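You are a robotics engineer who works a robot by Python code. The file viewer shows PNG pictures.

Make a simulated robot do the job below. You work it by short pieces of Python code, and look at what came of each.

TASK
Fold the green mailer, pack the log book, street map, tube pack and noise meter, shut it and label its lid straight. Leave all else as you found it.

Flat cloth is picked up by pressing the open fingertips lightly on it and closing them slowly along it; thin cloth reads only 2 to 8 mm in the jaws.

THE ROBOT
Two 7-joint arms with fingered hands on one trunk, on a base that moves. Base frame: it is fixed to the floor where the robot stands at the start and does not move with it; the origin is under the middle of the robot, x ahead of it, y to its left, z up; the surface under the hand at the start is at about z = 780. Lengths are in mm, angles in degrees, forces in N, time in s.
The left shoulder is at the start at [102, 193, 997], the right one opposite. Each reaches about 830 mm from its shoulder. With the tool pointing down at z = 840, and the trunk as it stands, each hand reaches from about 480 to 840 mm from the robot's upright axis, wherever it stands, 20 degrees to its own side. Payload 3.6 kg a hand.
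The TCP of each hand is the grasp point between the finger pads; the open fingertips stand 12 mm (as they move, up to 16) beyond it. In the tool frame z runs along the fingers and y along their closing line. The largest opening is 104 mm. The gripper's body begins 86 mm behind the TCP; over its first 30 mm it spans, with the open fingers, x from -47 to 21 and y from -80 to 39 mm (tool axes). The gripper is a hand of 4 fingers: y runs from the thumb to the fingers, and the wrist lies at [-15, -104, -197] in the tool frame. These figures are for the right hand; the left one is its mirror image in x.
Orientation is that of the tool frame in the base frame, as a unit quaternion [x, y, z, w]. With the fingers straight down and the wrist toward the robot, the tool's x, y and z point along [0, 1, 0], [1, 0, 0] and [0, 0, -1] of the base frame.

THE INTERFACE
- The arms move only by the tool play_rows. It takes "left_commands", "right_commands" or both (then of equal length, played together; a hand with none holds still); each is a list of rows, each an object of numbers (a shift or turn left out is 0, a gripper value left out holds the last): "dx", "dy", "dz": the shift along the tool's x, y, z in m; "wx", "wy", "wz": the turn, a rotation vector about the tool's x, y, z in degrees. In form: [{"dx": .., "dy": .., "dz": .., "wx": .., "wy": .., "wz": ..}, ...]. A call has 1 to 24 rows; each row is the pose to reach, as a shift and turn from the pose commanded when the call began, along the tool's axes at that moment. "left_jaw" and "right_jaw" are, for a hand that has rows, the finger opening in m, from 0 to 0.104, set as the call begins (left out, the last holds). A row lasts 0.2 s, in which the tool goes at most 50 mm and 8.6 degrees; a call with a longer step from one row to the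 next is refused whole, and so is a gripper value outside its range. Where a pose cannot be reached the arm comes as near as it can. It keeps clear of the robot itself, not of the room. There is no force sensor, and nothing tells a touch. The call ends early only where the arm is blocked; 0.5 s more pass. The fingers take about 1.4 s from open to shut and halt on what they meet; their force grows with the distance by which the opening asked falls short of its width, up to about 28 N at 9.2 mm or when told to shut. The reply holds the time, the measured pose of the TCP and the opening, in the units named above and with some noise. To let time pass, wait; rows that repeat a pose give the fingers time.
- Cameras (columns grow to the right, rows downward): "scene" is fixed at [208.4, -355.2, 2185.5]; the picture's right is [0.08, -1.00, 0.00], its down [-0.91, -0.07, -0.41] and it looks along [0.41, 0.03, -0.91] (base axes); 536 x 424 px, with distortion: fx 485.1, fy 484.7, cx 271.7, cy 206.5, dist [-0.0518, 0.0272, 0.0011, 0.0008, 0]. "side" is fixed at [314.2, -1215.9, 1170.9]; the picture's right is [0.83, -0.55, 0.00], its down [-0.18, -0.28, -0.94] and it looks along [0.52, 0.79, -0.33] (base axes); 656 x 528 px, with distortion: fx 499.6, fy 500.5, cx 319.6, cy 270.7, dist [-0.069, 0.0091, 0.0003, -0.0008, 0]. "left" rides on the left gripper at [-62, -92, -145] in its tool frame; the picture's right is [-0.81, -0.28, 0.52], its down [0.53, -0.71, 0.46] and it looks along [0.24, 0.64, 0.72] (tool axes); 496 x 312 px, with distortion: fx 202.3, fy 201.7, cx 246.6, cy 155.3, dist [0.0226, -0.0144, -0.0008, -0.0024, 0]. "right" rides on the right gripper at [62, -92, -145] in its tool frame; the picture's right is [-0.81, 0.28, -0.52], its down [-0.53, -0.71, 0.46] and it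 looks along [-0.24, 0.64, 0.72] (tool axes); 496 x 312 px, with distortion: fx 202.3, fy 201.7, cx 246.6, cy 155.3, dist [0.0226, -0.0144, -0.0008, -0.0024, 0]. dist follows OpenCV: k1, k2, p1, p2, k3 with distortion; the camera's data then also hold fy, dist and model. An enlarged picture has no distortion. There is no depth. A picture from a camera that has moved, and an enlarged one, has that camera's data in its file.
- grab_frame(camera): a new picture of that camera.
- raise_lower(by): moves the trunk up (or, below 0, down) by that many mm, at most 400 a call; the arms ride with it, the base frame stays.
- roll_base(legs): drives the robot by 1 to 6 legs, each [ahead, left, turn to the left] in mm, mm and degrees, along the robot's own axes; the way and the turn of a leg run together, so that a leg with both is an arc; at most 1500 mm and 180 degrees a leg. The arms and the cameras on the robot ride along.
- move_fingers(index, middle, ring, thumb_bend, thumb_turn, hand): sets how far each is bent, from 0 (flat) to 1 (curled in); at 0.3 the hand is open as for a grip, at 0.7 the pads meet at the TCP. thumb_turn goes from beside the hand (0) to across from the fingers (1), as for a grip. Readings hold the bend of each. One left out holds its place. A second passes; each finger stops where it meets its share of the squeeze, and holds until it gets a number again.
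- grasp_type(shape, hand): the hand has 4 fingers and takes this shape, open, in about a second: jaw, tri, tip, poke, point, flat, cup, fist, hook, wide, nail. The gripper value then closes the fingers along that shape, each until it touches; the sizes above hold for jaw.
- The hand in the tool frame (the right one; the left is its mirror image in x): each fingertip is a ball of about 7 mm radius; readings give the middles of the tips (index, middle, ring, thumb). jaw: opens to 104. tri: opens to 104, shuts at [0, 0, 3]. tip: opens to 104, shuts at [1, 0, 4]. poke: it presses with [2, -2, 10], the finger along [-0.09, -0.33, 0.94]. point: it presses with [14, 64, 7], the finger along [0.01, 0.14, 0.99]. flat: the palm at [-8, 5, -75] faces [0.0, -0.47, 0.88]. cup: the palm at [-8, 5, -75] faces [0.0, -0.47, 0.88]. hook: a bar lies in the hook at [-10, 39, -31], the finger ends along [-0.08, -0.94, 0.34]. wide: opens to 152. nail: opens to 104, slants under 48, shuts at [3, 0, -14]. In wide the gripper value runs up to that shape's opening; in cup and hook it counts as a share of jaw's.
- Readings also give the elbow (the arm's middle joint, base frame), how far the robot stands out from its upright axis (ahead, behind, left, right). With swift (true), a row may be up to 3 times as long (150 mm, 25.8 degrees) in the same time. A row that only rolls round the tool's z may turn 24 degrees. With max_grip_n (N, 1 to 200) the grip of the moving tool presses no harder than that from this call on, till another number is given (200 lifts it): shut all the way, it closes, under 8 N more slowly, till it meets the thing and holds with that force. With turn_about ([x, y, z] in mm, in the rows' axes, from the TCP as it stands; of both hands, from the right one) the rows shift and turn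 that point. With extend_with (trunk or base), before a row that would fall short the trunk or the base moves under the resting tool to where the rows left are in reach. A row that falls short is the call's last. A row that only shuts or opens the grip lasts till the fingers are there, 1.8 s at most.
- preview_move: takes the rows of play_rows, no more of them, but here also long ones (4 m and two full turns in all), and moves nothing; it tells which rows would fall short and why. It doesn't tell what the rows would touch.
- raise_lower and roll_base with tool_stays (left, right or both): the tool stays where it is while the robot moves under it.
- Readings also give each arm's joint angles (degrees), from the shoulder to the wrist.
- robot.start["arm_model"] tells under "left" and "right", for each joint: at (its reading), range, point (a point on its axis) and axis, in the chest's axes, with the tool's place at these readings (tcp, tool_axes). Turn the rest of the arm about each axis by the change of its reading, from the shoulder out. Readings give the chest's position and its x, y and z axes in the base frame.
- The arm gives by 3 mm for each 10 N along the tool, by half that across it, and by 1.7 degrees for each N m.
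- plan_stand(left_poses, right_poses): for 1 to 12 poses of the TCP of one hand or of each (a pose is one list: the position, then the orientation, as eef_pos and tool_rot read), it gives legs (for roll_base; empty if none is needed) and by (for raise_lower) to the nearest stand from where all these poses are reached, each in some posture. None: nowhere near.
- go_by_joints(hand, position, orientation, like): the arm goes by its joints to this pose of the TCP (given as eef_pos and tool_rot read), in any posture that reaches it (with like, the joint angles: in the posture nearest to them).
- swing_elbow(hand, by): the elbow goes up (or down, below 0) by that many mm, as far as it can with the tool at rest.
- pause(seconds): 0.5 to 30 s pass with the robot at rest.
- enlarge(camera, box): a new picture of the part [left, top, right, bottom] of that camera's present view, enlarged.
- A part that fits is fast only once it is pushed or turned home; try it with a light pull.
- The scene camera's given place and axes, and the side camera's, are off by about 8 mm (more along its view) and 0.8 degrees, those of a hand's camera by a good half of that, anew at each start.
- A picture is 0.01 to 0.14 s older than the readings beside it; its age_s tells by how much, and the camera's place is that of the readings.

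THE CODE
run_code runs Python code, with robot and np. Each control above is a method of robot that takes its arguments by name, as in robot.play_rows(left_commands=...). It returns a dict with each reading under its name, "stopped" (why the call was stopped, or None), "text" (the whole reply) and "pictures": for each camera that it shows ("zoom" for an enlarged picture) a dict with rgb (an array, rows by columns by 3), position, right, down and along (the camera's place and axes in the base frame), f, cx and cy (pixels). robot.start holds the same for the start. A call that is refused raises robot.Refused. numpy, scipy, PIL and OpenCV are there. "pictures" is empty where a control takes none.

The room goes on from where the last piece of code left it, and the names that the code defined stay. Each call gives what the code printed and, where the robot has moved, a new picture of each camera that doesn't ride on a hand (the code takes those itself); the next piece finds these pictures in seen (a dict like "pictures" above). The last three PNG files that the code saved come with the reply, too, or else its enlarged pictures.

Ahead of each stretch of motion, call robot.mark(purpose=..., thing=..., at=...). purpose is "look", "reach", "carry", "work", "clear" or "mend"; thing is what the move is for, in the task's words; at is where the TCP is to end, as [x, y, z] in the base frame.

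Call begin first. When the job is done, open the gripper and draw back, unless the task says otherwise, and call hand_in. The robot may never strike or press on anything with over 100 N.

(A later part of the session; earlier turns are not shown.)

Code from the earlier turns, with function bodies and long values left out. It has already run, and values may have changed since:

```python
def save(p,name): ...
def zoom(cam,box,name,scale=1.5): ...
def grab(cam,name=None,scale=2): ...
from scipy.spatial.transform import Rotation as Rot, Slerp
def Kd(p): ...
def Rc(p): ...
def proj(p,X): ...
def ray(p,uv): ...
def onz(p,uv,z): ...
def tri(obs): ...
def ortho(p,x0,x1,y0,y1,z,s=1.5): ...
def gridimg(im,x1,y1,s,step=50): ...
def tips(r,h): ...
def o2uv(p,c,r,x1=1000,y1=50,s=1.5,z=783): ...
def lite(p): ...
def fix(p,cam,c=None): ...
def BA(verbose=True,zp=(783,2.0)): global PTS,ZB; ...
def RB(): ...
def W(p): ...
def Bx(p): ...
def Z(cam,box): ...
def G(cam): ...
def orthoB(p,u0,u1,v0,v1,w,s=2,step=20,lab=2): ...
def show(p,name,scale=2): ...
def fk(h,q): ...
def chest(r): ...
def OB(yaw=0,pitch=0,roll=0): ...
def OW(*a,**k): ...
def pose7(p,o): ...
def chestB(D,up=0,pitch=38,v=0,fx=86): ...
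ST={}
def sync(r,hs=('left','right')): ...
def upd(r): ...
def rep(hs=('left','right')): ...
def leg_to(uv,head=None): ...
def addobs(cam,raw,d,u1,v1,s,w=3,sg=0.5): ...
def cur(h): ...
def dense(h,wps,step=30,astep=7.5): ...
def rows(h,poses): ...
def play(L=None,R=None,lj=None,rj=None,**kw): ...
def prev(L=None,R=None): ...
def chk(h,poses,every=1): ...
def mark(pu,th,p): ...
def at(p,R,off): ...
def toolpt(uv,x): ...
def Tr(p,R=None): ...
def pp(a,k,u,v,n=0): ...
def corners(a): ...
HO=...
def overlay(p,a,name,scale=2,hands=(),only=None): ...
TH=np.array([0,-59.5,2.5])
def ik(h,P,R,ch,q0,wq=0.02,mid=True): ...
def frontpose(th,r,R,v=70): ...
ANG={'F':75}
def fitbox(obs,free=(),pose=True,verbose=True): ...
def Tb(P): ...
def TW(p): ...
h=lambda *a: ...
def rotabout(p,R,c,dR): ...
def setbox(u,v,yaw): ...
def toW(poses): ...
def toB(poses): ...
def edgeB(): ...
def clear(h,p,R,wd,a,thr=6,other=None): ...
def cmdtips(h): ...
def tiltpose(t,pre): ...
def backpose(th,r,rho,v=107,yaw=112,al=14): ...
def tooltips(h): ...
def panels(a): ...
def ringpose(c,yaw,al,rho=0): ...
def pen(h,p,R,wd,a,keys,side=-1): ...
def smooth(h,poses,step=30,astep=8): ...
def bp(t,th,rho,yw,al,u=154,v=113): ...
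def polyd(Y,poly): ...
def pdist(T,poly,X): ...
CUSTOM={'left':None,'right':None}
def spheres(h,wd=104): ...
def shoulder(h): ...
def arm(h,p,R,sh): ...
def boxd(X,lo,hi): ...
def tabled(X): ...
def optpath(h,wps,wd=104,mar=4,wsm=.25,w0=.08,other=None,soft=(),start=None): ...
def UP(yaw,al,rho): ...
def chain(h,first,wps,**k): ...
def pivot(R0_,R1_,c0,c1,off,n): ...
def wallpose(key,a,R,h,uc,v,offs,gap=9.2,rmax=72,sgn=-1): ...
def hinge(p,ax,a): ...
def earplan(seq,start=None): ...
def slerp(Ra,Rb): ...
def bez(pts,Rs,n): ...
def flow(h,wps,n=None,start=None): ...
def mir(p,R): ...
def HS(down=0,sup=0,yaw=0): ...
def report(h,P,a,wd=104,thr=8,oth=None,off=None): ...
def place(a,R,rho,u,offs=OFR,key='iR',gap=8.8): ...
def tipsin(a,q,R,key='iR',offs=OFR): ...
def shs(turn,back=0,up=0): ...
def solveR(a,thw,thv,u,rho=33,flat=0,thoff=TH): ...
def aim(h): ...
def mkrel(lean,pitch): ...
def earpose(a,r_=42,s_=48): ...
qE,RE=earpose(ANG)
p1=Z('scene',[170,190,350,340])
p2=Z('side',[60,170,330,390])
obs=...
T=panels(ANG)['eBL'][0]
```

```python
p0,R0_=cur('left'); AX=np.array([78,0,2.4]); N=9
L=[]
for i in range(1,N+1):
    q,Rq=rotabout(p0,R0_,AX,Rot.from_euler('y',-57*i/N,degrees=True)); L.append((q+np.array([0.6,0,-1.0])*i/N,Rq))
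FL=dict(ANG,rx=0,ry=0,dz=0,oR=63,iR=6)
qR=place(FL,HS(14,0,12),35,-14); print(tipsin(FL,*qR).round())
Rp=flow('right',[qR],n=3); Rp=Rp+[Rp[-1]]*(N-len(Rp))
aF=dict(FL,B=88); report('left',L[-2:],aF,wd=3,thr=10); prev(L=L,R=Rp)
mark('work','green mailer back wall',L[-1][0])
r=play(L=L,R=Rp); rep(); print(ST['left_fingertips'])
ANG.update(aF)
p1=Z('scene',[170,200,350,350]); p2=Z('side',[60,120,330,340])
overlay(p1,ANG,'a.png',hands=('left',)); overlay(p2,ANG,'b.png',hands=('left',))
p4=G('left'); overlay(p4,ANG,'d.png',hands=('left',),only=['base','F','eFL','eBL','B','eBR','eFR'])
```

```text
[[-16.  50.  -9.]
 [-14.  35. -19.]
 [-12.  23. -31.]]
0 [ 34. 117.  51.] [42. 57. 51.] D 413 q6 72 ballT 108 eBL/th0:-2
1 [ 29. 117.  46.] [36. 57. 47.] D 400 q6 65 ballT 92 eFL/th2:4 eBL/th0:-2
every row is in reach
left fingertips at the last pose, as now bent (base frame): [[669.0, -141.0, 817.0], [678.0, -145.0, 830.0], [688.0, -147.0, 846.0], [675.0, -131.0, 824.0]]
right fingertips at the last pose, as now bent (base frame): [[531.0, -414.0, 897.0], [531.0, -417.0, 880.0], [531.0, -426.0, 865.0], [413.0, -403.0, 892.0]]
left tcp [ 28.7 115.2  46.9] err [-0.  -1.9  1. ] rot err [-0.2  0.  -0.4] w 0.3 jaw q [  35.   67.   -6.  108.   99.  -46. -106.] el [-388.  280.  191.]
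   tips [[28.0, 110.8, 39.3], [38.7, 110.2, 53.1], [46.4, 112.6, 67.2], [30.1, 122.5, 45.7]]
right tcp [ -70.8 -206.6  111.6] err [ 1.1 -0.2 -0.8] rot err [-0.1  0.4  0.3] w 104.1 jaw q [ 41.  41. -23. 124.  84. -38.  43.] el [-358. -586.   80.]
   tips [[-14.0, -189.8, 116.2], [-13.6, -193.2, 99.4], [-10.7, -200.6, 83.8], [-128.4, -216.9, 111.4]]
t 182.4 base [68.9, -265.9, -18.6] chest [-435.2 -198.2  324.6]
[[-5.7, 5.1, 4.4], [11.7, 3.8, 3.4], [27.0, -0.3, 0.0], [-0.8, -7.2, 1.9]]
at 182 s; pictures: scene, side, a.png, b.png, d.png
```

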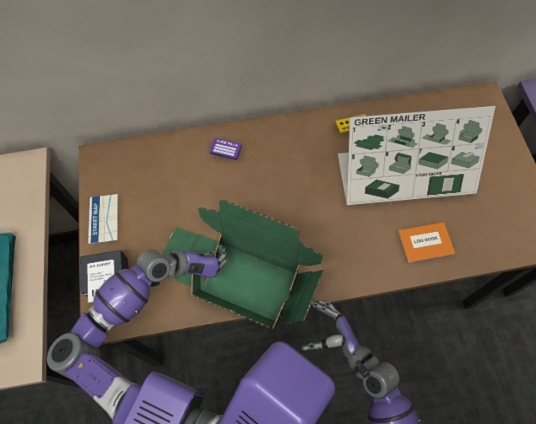

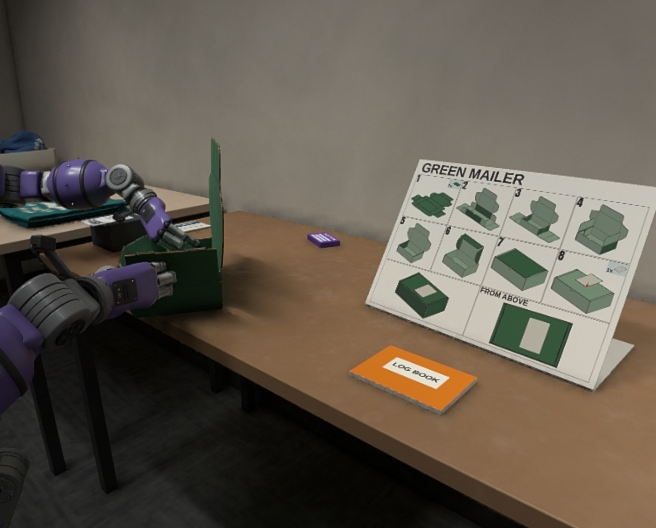

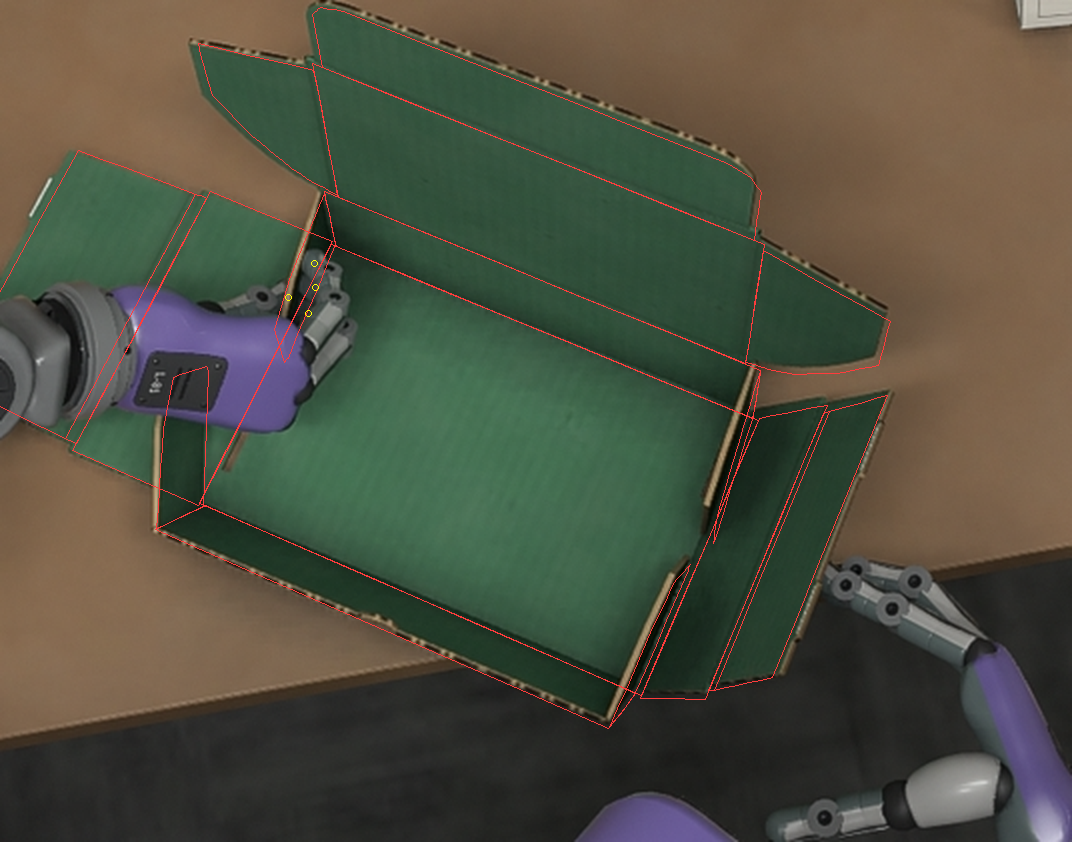

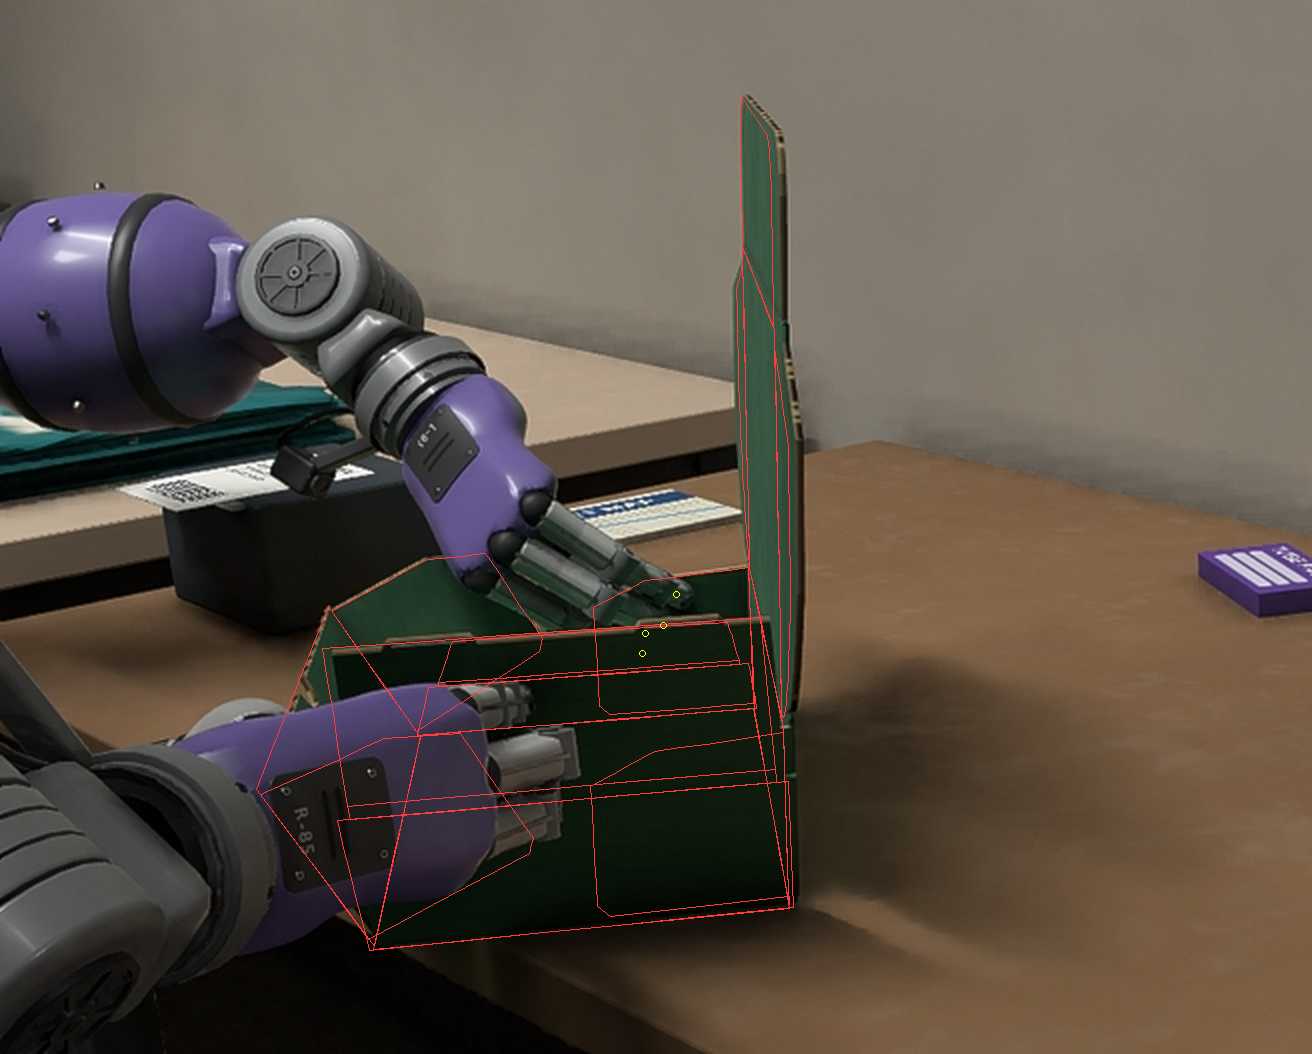

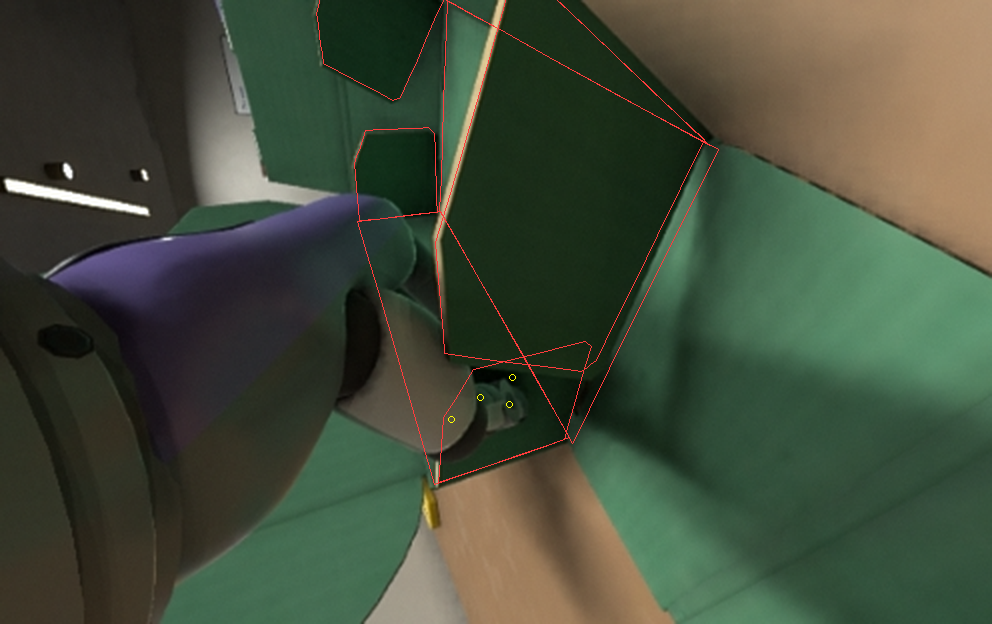

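```python
obs=[(p1,h(609,718),'F',-155,-123.3,0),(p1,h(156,528),'F',-155,123.3,0),(p1,h(671,574),'eFR',-137,-197.4,0),(p1,h(891,392),'iR',73.3,-280.6,0),(p1,h(782,673),'iR',-73.3,-280.6,0),(p1,h(709,695),'oR',-80.5,-201.5,0),(p1,h(754,365),'B',154.5,-123.3,0),(p1,h(320,190),'B',154.5,123.3,0),
(p1,h(707,504),'eBR',137,-197.4,0),(p1,h(192,41),'dL',279,180,0),(p1,h(888,309),'dR',279,-180,0),(p1,h(74,150),'iL',73.3,280.6),(p1,h(204,190),'oL',80.5,201.5),(p1,h(71,450),'oL',-80.5,201.5),
(p2,h(372,943),'oR',-80.5,-126.5,-1),(p2,h(798,903),'oR',80.5,-126.5,-1),(p2,h(332,653),'iR',-73.3,-280.6,0),(p2,h(770,620),'iR',73.3,-280.6,0),(p2,h(328,608),'F',-155,123.3,0),(p2,h(799,437),'dR',279,-180,0),(p2,h(786,326),'lid',309,-115,0),(p2,h(735,288),'dL',279,180,0)]
fitbox(obs,['F','B','oR','iR','eFR','eBR','rx','dz']); rep(['right'])
overlay(p1,ANG,'a.png',hands=('left','right')); overlay(p2,ANG,'b.png',hands=('left','right'))
```

```text
box in table frame [ 4.9 27.1  0. ] yaw -33.09 {'F': 64.5, 'tilt': 0.0, 'B': 87.7, 'lid': -0.8, 'oL': 0.0, 'eBL': 94.7, 'rx': -0.3, 'ry': 0.0, 'dz': 0.8, 'eBR': 87.9, 'oR': 61.0, 'eFR': 88.8, 'eFL': 71.5, 'iR': 6.0} res mm [ 0.2  1.7 -1.2 -0.1  0.1 -0.3  0.7 -0.3 -0.3  0.6  0.2 -0.2  1.7 -1.4 -0.5 -0.5 -0.1  0.4 -0.2 -0.3 -0.8  0.4 -0.8  0.8  0.7  0.5 -0.6  0.8  1.4  1.8  0.4
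  0.1 -0.2 -0.5 -0.3 -0.3  0.8 -1.5 -0.1  0.5 -1.  -0.7  1.2  0.5]
right tcp [ -74.  -207.5  111.6] err [ 1.1 -0.2 -0.8] rot err [-0.1  0.4  0.3] w 104.1 jaw q [ 41.  41. -23. 124.  84. -38.  43.] el [-365. -584.   80.]
   tips [[-17.0, -191.4, 116.2], [-16.6, -194.8, 99.4], [-13.9, -202.2, 83.8], [-131.7, -217.3, 111.4]]
t 182.4 base [68.9, -265.9, -18.6] chest [-438.3 -195.4  324.6]
at 182 s; pictures: a.png, b.png
```

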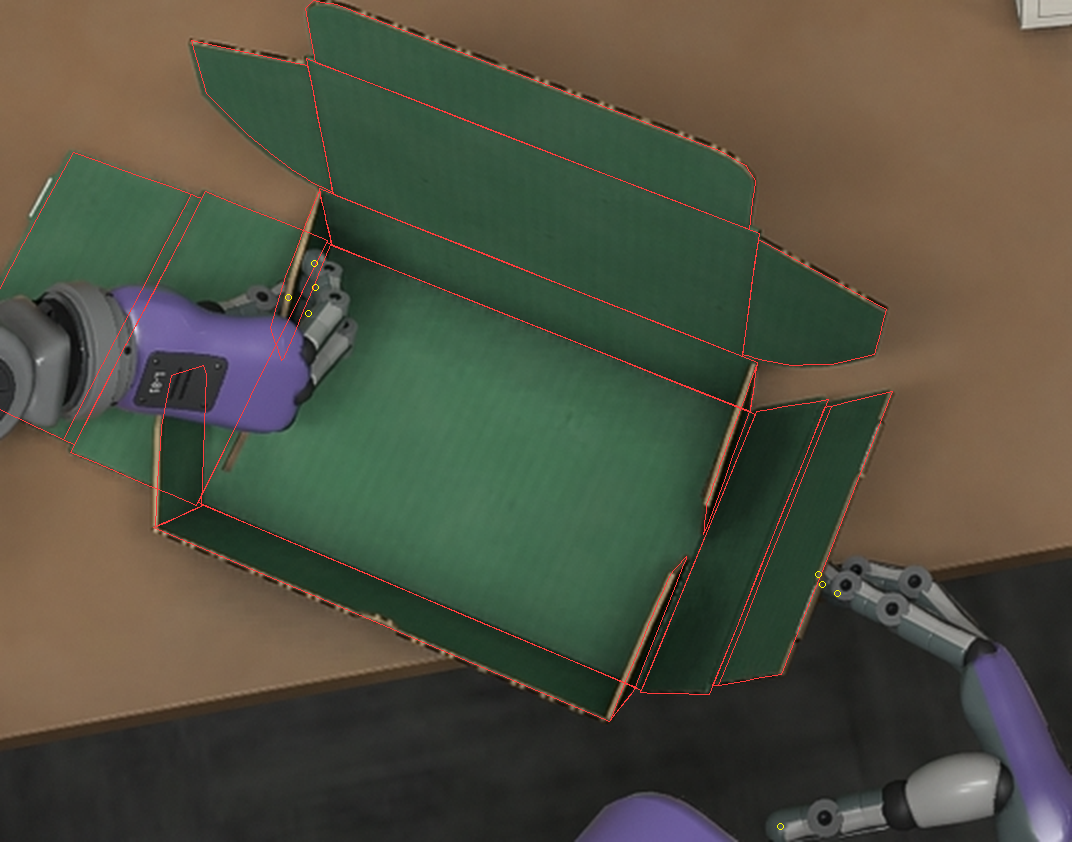

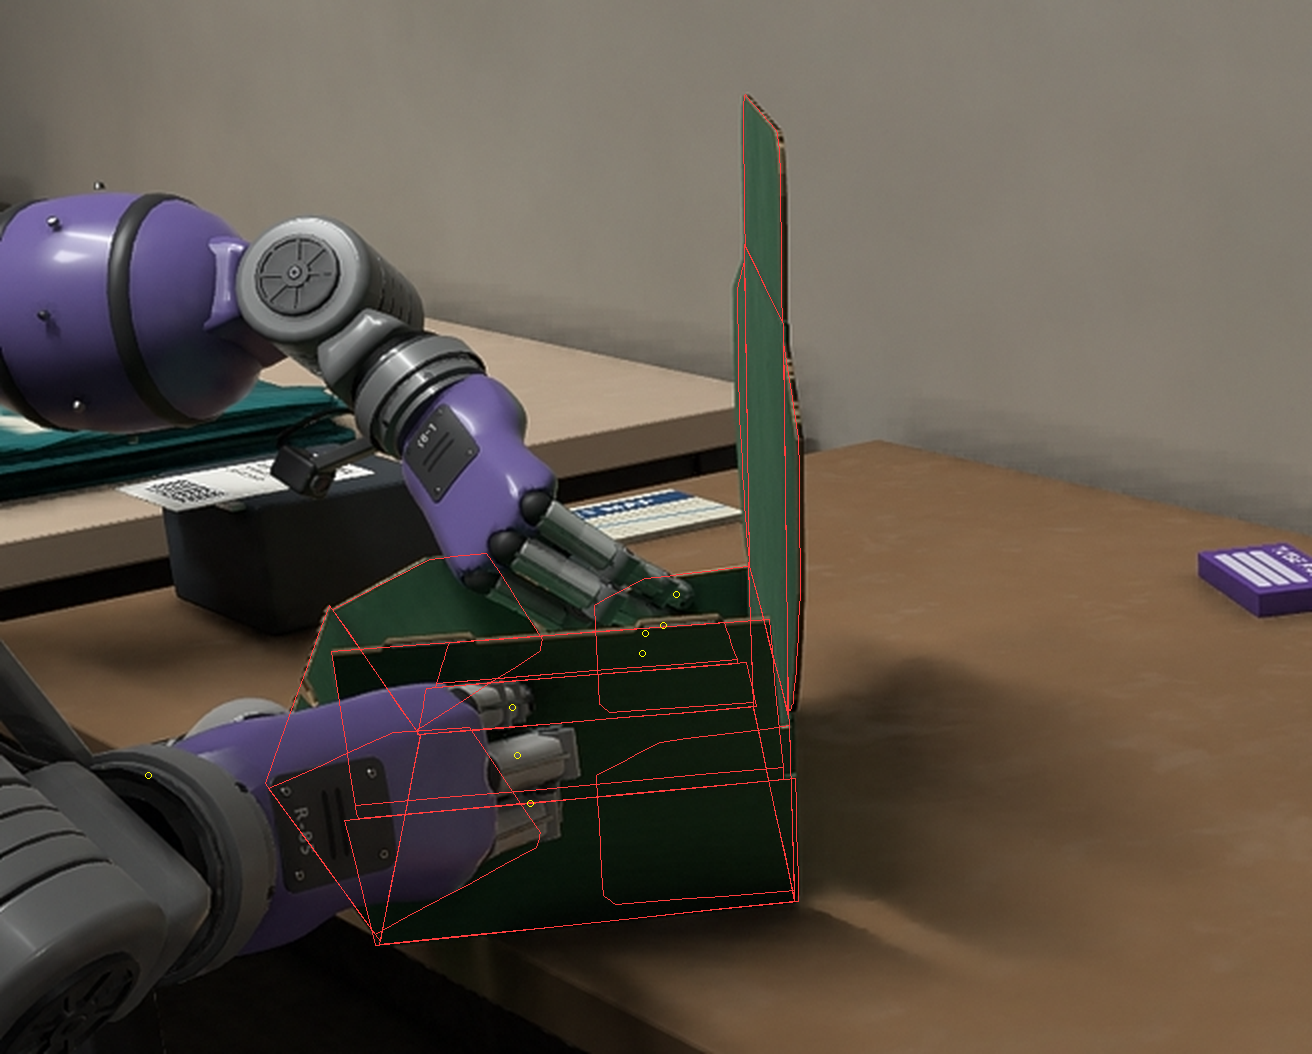

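```python
ANG.update(rx=0,dz=0.3)
othL=('left',Bx(ST['left_eef_pos']),cur('left')[1],3)
PA=[];AA=[]
a=dict(ANG,oR=75,iR=10); PA.append(place(a,HS(12,-8,12),34,-18)); AA.append(a)
for th,al,thw,thv,u in[(87,16,88,-150,-22),(89.5,28,66,-132,-25),(89.5,42,52,-104,-27)]:
    a=dict(ANG,oR=th,iR=al,eFR=90+al/4,eBR=90); q,xx=solveR(a,thw,thv,u,rho=34); print(xx,(q[0]+q[1].apply(TH)).round(),tipsin(a,*q).round().tolist()); PA.append(q); AA.append(a)
report('right',PA,AA,oth=othL,thr=10); Rp=smooth('right',PA,14); print(len(Rp)); prev(R=Rp)
```

```text
[ 11. -20.  10.] [-136. -150.   88.] [[-29.0, 50.0, -11.0], [-22.0, 34.0, -9.0], [-15.0, 18.0, -11.0]]
[ 23. -31.   9.] [-132. -132.   66.] [[-35.0, 48.0, -11.0], [-25.0, 34.0, -9.0], [-16.0, 20.0, -11.0]]
[ 29. -37.  -0.] [-128. -104.   52.] [[-37.0, 49.0, -10.0], [-27.0, 34.0, -9.0], [-19.0, 19.0, -10.0]]
0 [ -77. -177.  117.] [ -18. -163.  114.] D 338 q6 28 ballT 275 iR/ix0:-0
1 [ -80. -143.  109.] [ -22. -131.  119.] D 353 q6 17 ballT 256 iR/md0:0
2 [ -81. -126.   97.] [ -25. -118.  118.] D 337 q6 10 ballT 258 iR/md0:0
3 [ -81. -106.   88.] [ -27. -109.  115.] D 320 q6 16 ballT 263 F/th1:8 eFR/th1:9 iR/md0:0
11
every row is in reach
right fingertips at the last pose, as now bent (base frame): [[542.0, -323.0, 906.0], [548.0, -333.0, 894.0], [552.0, -347.0, 884.0], [453.0, -298.0, 832.0]]
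at 182 s; pictures: scene, side
```

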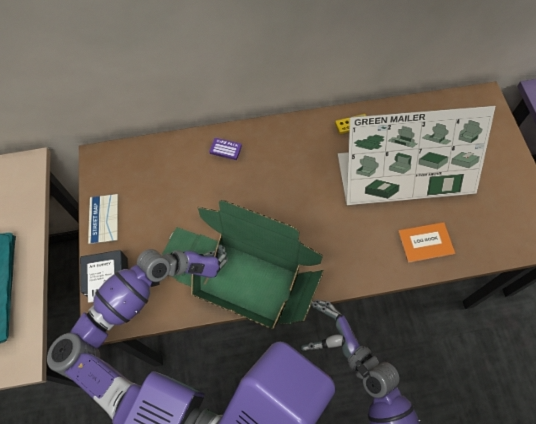

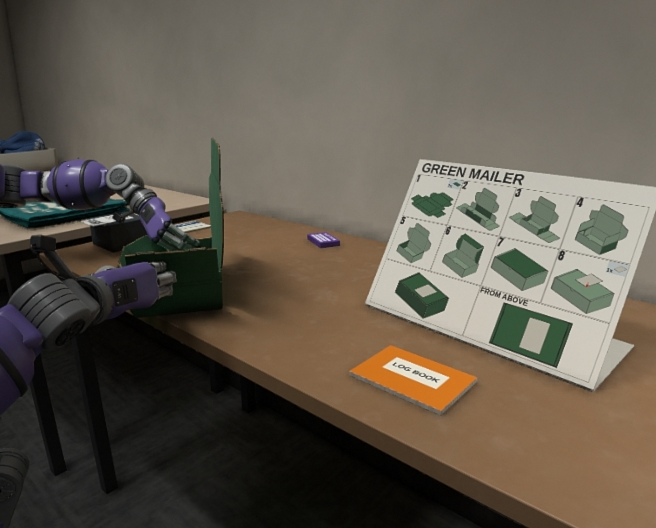

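```python
mark('work','green mailer right side wall',PA[-1][0])
r=upd(robot.move_fingers(thumb_bend=0.15,hand='right')); print(ST['right_fingertips'],ST['right_bend'])
tho=np.array(ST['right_fingertips'][3]); 
def thumbchain(t):
    t=np.array(t,float); b=np.array([0,-31,-87.]); J=np.array(HO['th'],float); d0=J[0,:3]-b; d1=t-b
    Rr=Rot.align_vectors([d1],[d0])[0]; sc=np.linalg.norm(d1)/np.linalg.norm(d0)
    return [tuple(b+Rr.apply(j[:3]-b)*sc)+(j[3],) for j in J]
CUSTOM['right']={'th':thumbchain(tho)}
PA=[];AA=[]
a=dict(ANG,oR=75,iR=10); PA.append(place(a,HS(12,-8,12),34,-16)); AA.append(a)
for th,al,thw,thv,u in[(87,16,88,-158,-16),(89.5,28,62,-138,-17),(89.5,42,48,-112,-17)]:
    a=dict(ANG,oR=th,iR=al,eFR=90+al/4,eBR=90); q,xx=solveR(a,thw,thv,u,rho=34,thoff=tho); print(xx,(q[0]+q[1].apply(tho)).round(),tipsin(a,*q).round().tolist()); PA.append(q); AA.append(a)
report('right',PA,AA,oth=othL,thr=12)
```

```text
[[5.9, 59.0, 3.0], [-11.2, 58.8, 3.7], [-28.2, 60.1, -0.1], [-1.6, -70.5, -3.4]] [0.3, 0.3, 0.3, 0.16, 0.97]
[ 10. -18.  10.] [-140. -158.   88.] [[-23.0, 50.0, -11.0], [-16.0, 34.0, -9.0], [-10.0, 18.0, -11.0]]
[ 22. -30.   9.] [-133. -138.   62.] [[-27.0, 49.0, -11.0], [-17.0, 34.0, -9.0], [-8.0, 19.0, -11.0]]
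[ 30. -36.   1.] [-129. -112.   48.] [[-27.0, 49.0, -10.0], [-17.0, 34.0, -9.0], [-9.0, 19.0, -10.0]]
0 [ -75. -177.  117.] [ -16. -163.  114.] D 339 q6 28 ballT 274 iR/ix0:-0
1 [ -75. -143.  111.] [ -16. -131.  119.] D 354 q6 18 ballT 253 sR/rg0:12 iR/md0:0
2 [ -74. -125.   98.] [ -17. -118.  118.] D 341 q6 10 ballT 253 iR/md0:0
3 [ -72. -107.   89.] [ -17. -109.  115.] D 324 q6 15 ballT 256 F/th1:8 eFR/th1:8 iR/md0:0
at 183 s; pictures: scene, side
```

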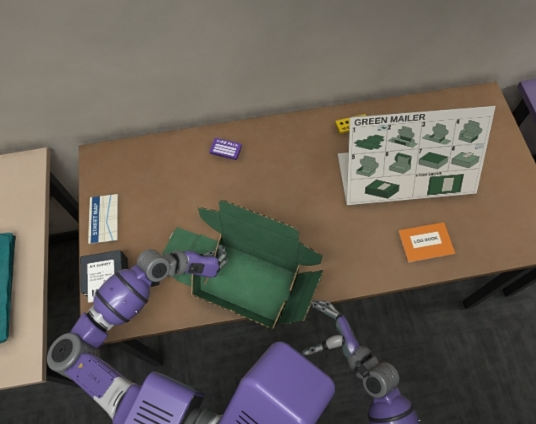

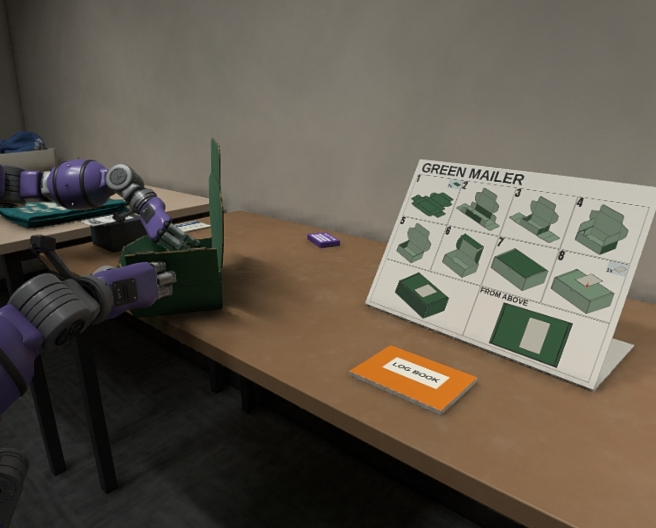

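```python
a=dict(ANG,oR=89.5,iR=42,eFR=100,eBR=90); q,xx=solveR(a,62,-102,-17,rho=34,thoff=np.array([0,-29,6.5])); print(xx,(q[0]+q[1].apply([0,-29,6.5])).round(),(q[0]+q[1].apply(tho)).round())
PA[-1]=q; report('right',PA[-1:],AA[-1:],oth=othL,thr=12)
Rp=smooth('right',PA,14)
r=play(R=Rp); rep()
p1=Z('scene',[220,240,350,350]); p2=Z('side',[80,200,260,345]); 
overlay(p1,a,'a.png',hands=('right',)); overlay(p2,a,'b.png',hands=('right',))
p4=G('left'); overlay(p4,a,'d.png',hands=('right',),only=['base','F','eFL','eBR','eFR','iR'])
```

```text
[ 28. -42.   1.] [ -88. -102.   62.] [-121. -112.   37.]
0 [ -69. -108.   84.] [ -17. -109.  115.] D 345 q6 8 ballT 251 F/th1:7 eFR/th1:7 iR/md0:0
left tcp [ 29.5 115.5  46.5] err [0.7 0.4 0.6] rot err [-0.5  0.  -0.1] w 0.3 jaw q [  35.   67.   -6.  108.   99.  -46. -106.] el [-383.  286.  188.]
   tips [[28.8, 111.1, 38.9], [38.7, 111.0, 51.7], [47.7, 114.3, 68.2], [30.9, 122.8, 45.3]]
right tcp [ -69.8 -109.3   84.1] err [-1.  -1.7  0.5] rot err [ 0.1 -0.4 -0.6] w 115.7 fingers q [ 28.  16. -32. 122.  49. -13.   6.] el [-425. -458.    5.]
   tips [[-28.7, -104.3, 127.3], [-17.6, -111.1, 116.6], [-8.6, -122.4, 106.1], [-122.0, -113.0, 36.7]]
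t 186.1 base [68.9, -265.9, -18.6] chest [-438.4 -195.5  324.6]
at 186 s; pictures: scene, side, a.png, b.png, d.png
```

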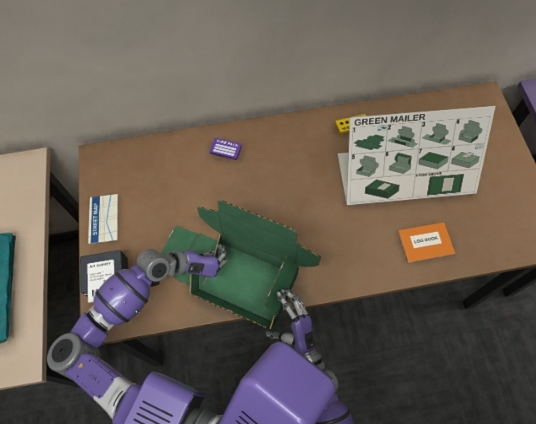

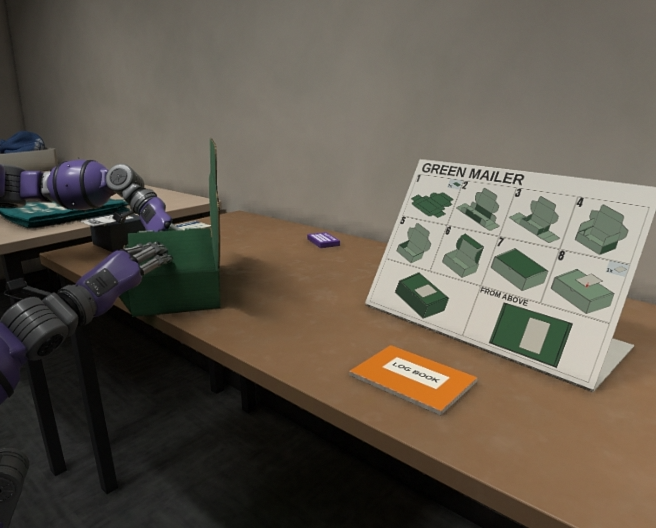

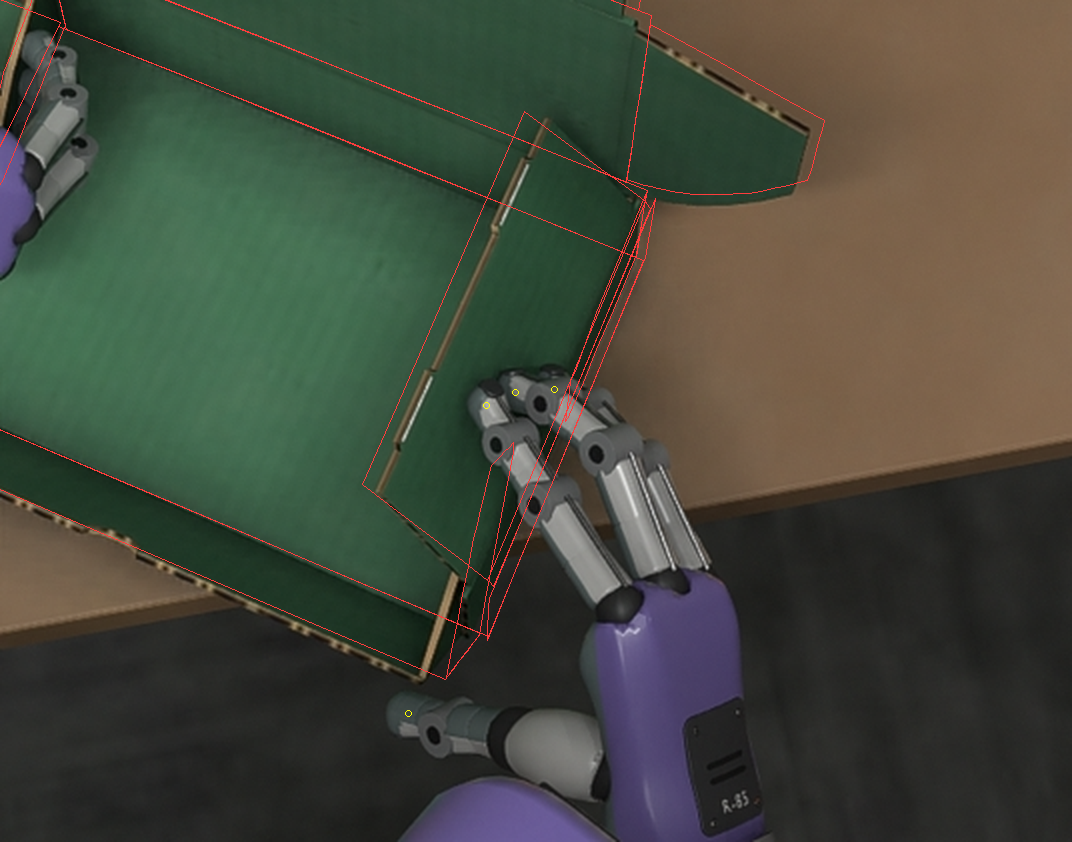

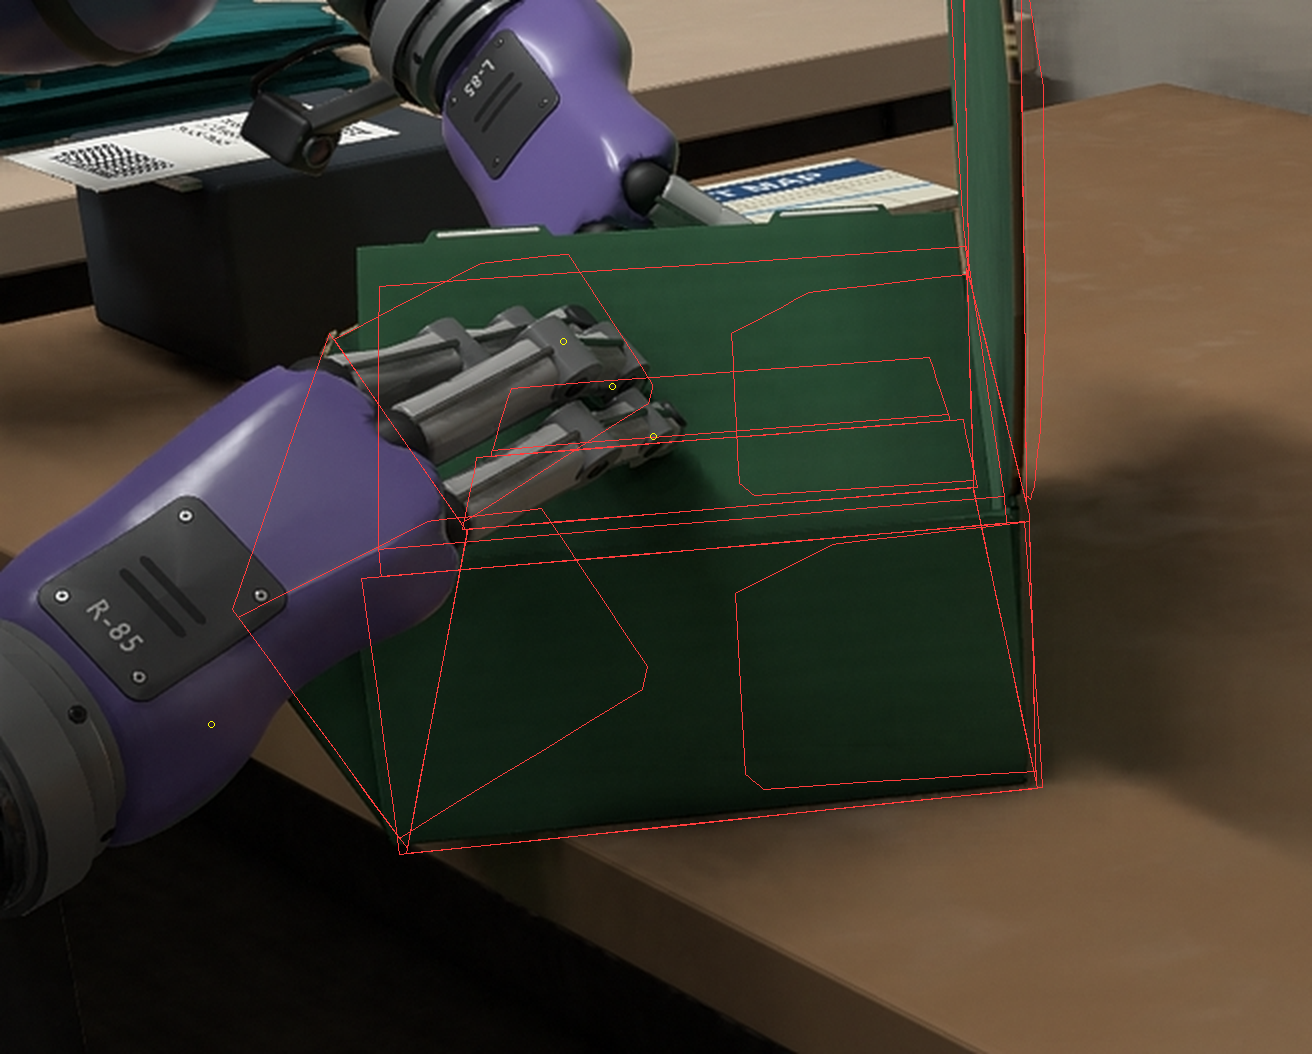

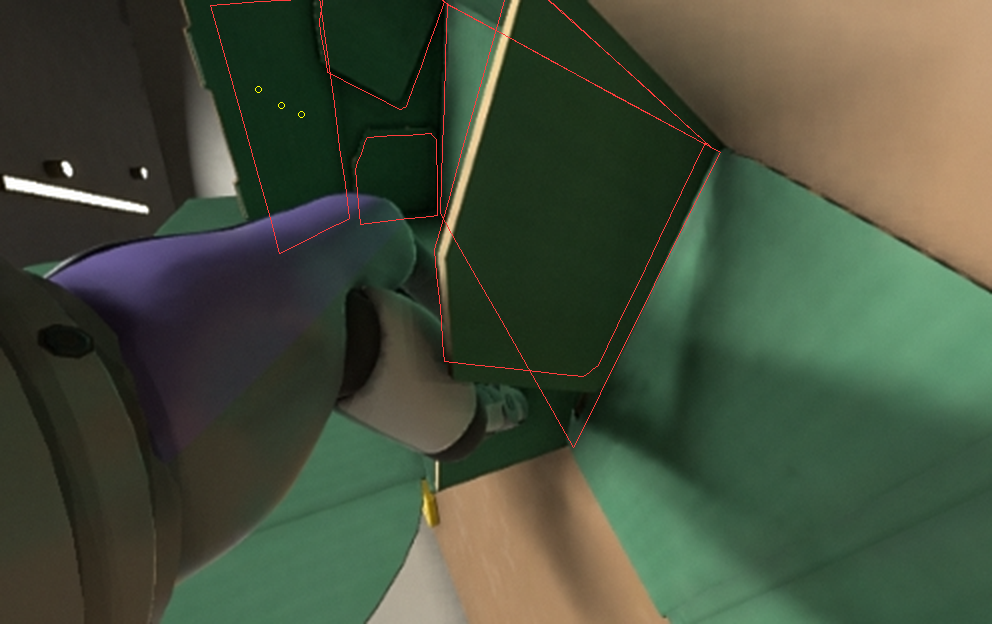

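```python
p5=Z('scene',[150,190,330,340])
ANG.update(oR=90,iR=30,eFR=95,eBR=90)
obs=[(p1,h(547,119),'iR',73.3,-280.6,0),(p1,h(378,495),'iR',-73.3,-280.6,0),(p1,h(424,680),'F',-155,-123.3,0),(p1,h(808,131),'dR',279,-180,0),(p1,h(794,193),'dR',222,-180,0),(p1,h(636,22),'lid',309,-115,0),(p1,h(469,602),'oR',-80.5,-201.5,0),(p1,h(121,541),'F',-155,0,0),
(p2,h(358,247),'iR',-73.3,-280.6,-1),(p2,h(955,212),'iR',73.3,-280.6,-1),(p2,h(1030,778),'oR',80.5,-126.5,-1),(p2,h(400,843),'oR',-80.5,-126.5,-1),(p2,h(333,334),'F',-155,123.3,0),(p2,h(1016,522),'oR',80.5,-201.5,-1),
(p4,h(667,616),'oL',80.5,201.5),(p4,h(722,148),'oL',-80.5,126.5)]
fitbox(obs,['F','B','oR','iR','rx','dz']); rep(['right'])
overlay(p1,ANG,'a.png',hands=('left','right')); overlay(p2,ANG,'b.png',hands=('left','right')); overlay(p5,ANG,'c.png',hands=('left','right'))
print(tipsin(ANG,Bx(ST['right_eef_pos']),cur('right')[1]).round(1))
```

```text
box in table frame [ 5.1 30.2  0. ] yaw -33.7 {'F': 64.8, 'tilt': 0.0, 'B': 88.5, 'lid': -0.8, 'oL': 0.0, 'eBL': 94.7, 'rx': -0.5, 'ry': 0.0, 'dz': 0.8, 'eBR': 90.0, 'oR': 90.7, 'eFR': 95.0, 'eFL': 71.5, 'iR': 27.4} res mm [ 0.1 -0.6  0.9 -0.8  2.4 -0.   0.2 -0.3  0.2 -1.4 -0.4  1.1  0.7 -1.3 -1.6  0.6  0.5  1.2  0.4  0.6  0.4  0.9 -3.2  0.7 -0.4 -1.3 -1.  -2.5 -1.2 -0.5  2.8
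  1.2]
right tcp [ -67.2 -112.8   84.1] err [-1.  -1.7  0.5] rot err [ 0.1 -0.4 -0.6] w 115.7 fingers q [ 28.  16. -32. 122.  49. -13.   6.] el [-419. -465.    5.]
   tips [[-26.1, -107.4, 127.3], [-15.0, -114.0, 116.6], [-5.8, -125.2, 106.1], [-119.3, -117.0, 36.7]]
t 186.1 base [68.9, -265.9, -18.6] chest [-434.8 -202.9  324.6]
[[-26.7  44.4  -4.5]
 [-15.3  30.9  -5.9]
 [ -6.1  17.3 -10.5]]
at 186 s; pictures: a.png, b.png, c.png
```

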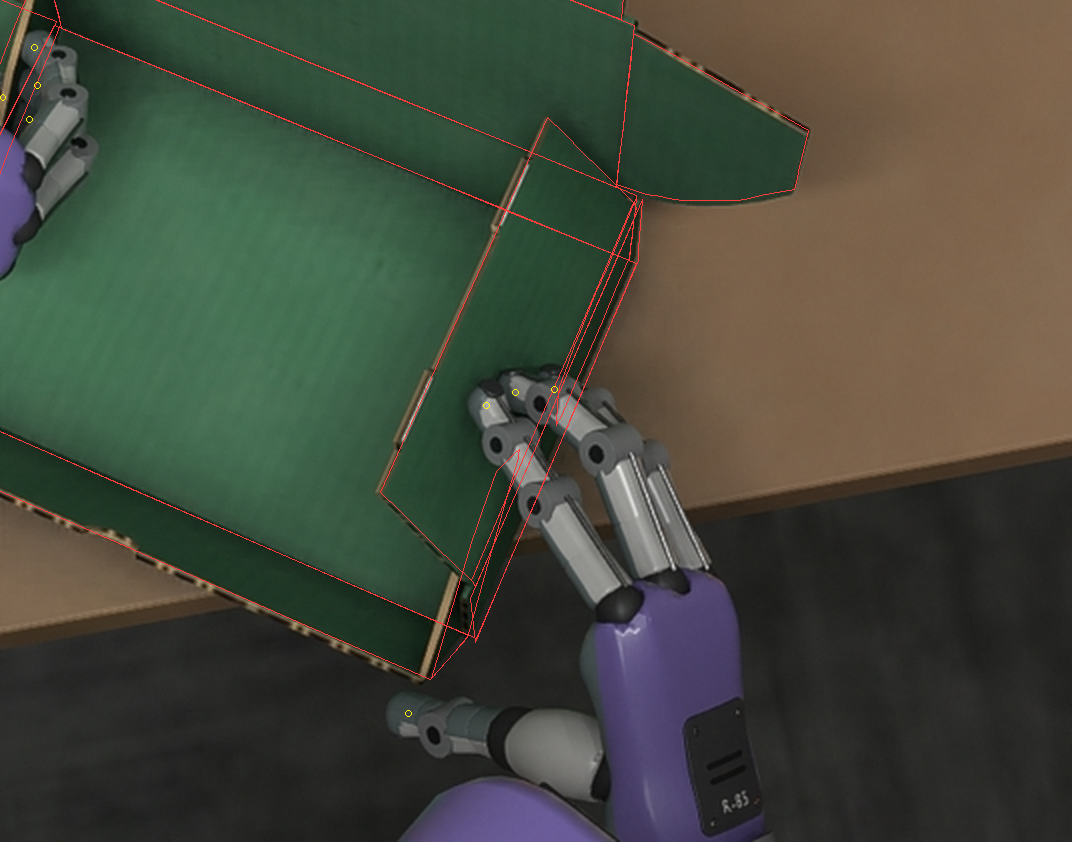

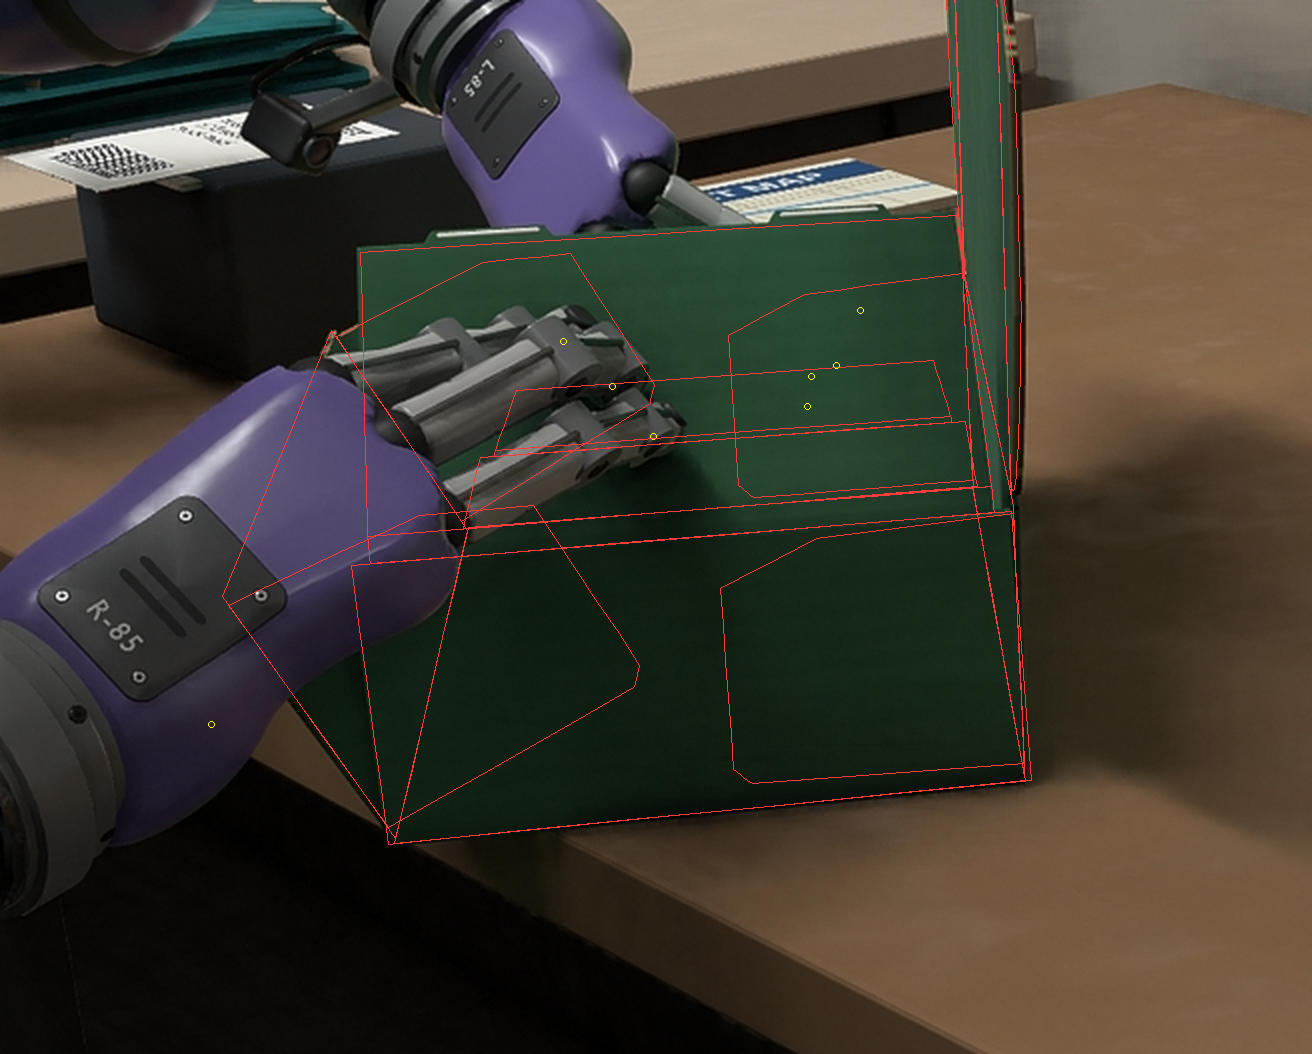

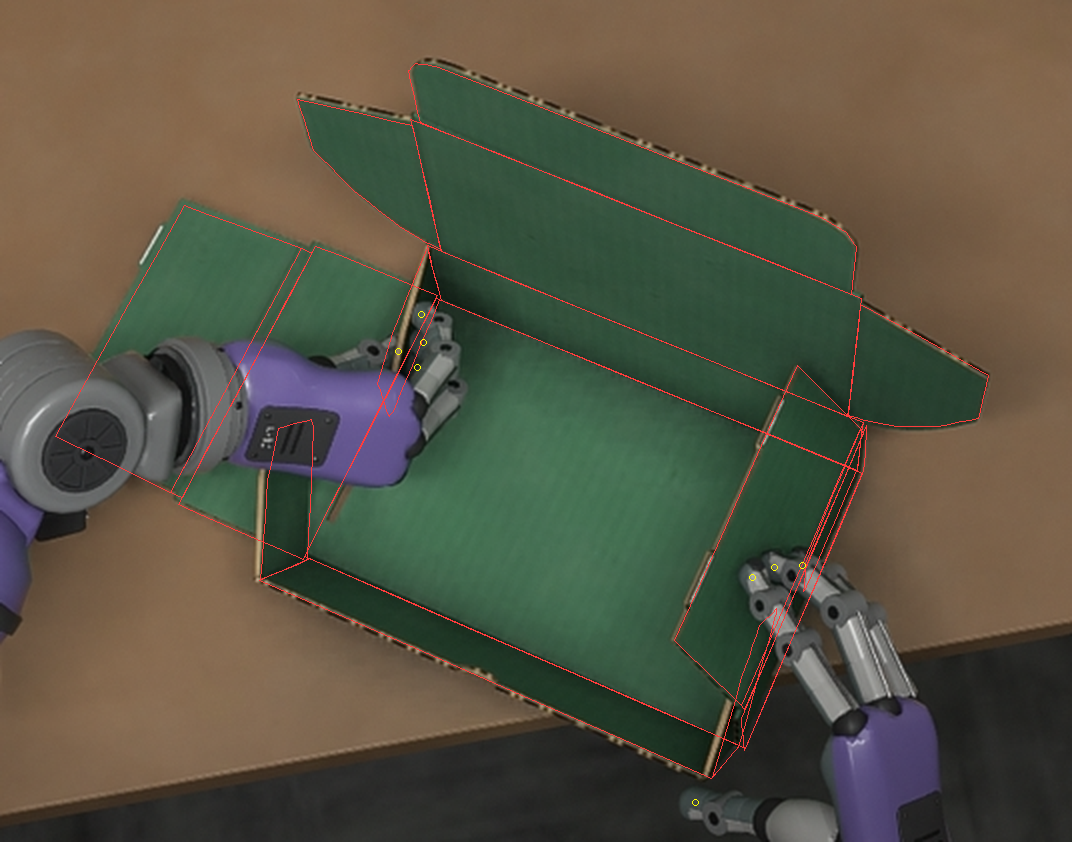

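```python
q=Bx(ST['right_eef_pos']); Rq=cur('right')[1]
for yy,zz_ in[(-59.5,2.5),(-47,5),(-34,6.5),(-28,6.5)]: print((q+Rq.apply([0,yy,zz_])).round(1))
mark('work','green mailer front wall',q)
r=upd(robot.move_fingers(thumb_bend=0.5,hand='right')); print(ST['right_fingertips'],ST['right_bend'])
p1=Z('scene',[220,240,350,350]); print(ST['right_fingertips'],ST['right_bend']); rep(['right'])
a=dict(ANG,F=87)
p2=Z('side',[80,200,260,345]); overlay(p1,a,'a.png',hands=('right',)); overlay(p2,a,'b.png',hands=('right',))
p4=G('left'); overlay(p4,a,'d.png',hands=('right',),only=['base','F','eFL','eBR','eFR','iR'])
```

```text
[-110.7 -111.5   43.5]
[-100.7 -109.1   51. ]
[ -90.6 -107.5   59.1]
[ -86.1 -107.4   63.2]
[[5.5, 59.2, 2.0], [-11.7, 60.9, 3.2], [-28.2, 60.1, -0.1], [6.2, -28.4, 3.5]] [0.3, 0.29, 0.3, 0.54, 0.96]
[[5.5, 59.2, 2.0], [-11.7, 60.9, 3.2], [-28.2, 60.1, -0.1], [6.2, -28.4, 3.5]] [0.3, 0.29, 0.3, 0.54, 0.96]
right tcp [ -67.3 -112.9   84.2] err [-1.1 -1.9  0.6] rot err [ 0.1 -0.3 -0.3] w 72.6 fingers q [ 28.  16. -32. 122.  49. -14.   6.] el [-419. -465.    5.]
   tips [[-26.3, -108.0, 127.0], [-14.3, -114.7, 116.4], [-5.9, -125.1, 106.1], [-91.1, -107.3, 68.0]]
t 187.4 base [68.9, -265.9, -18.6] chest [-434.7 -202.8  324.6]
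at 187 s; pictures: scene, side, a.png, b.png, d.png
```

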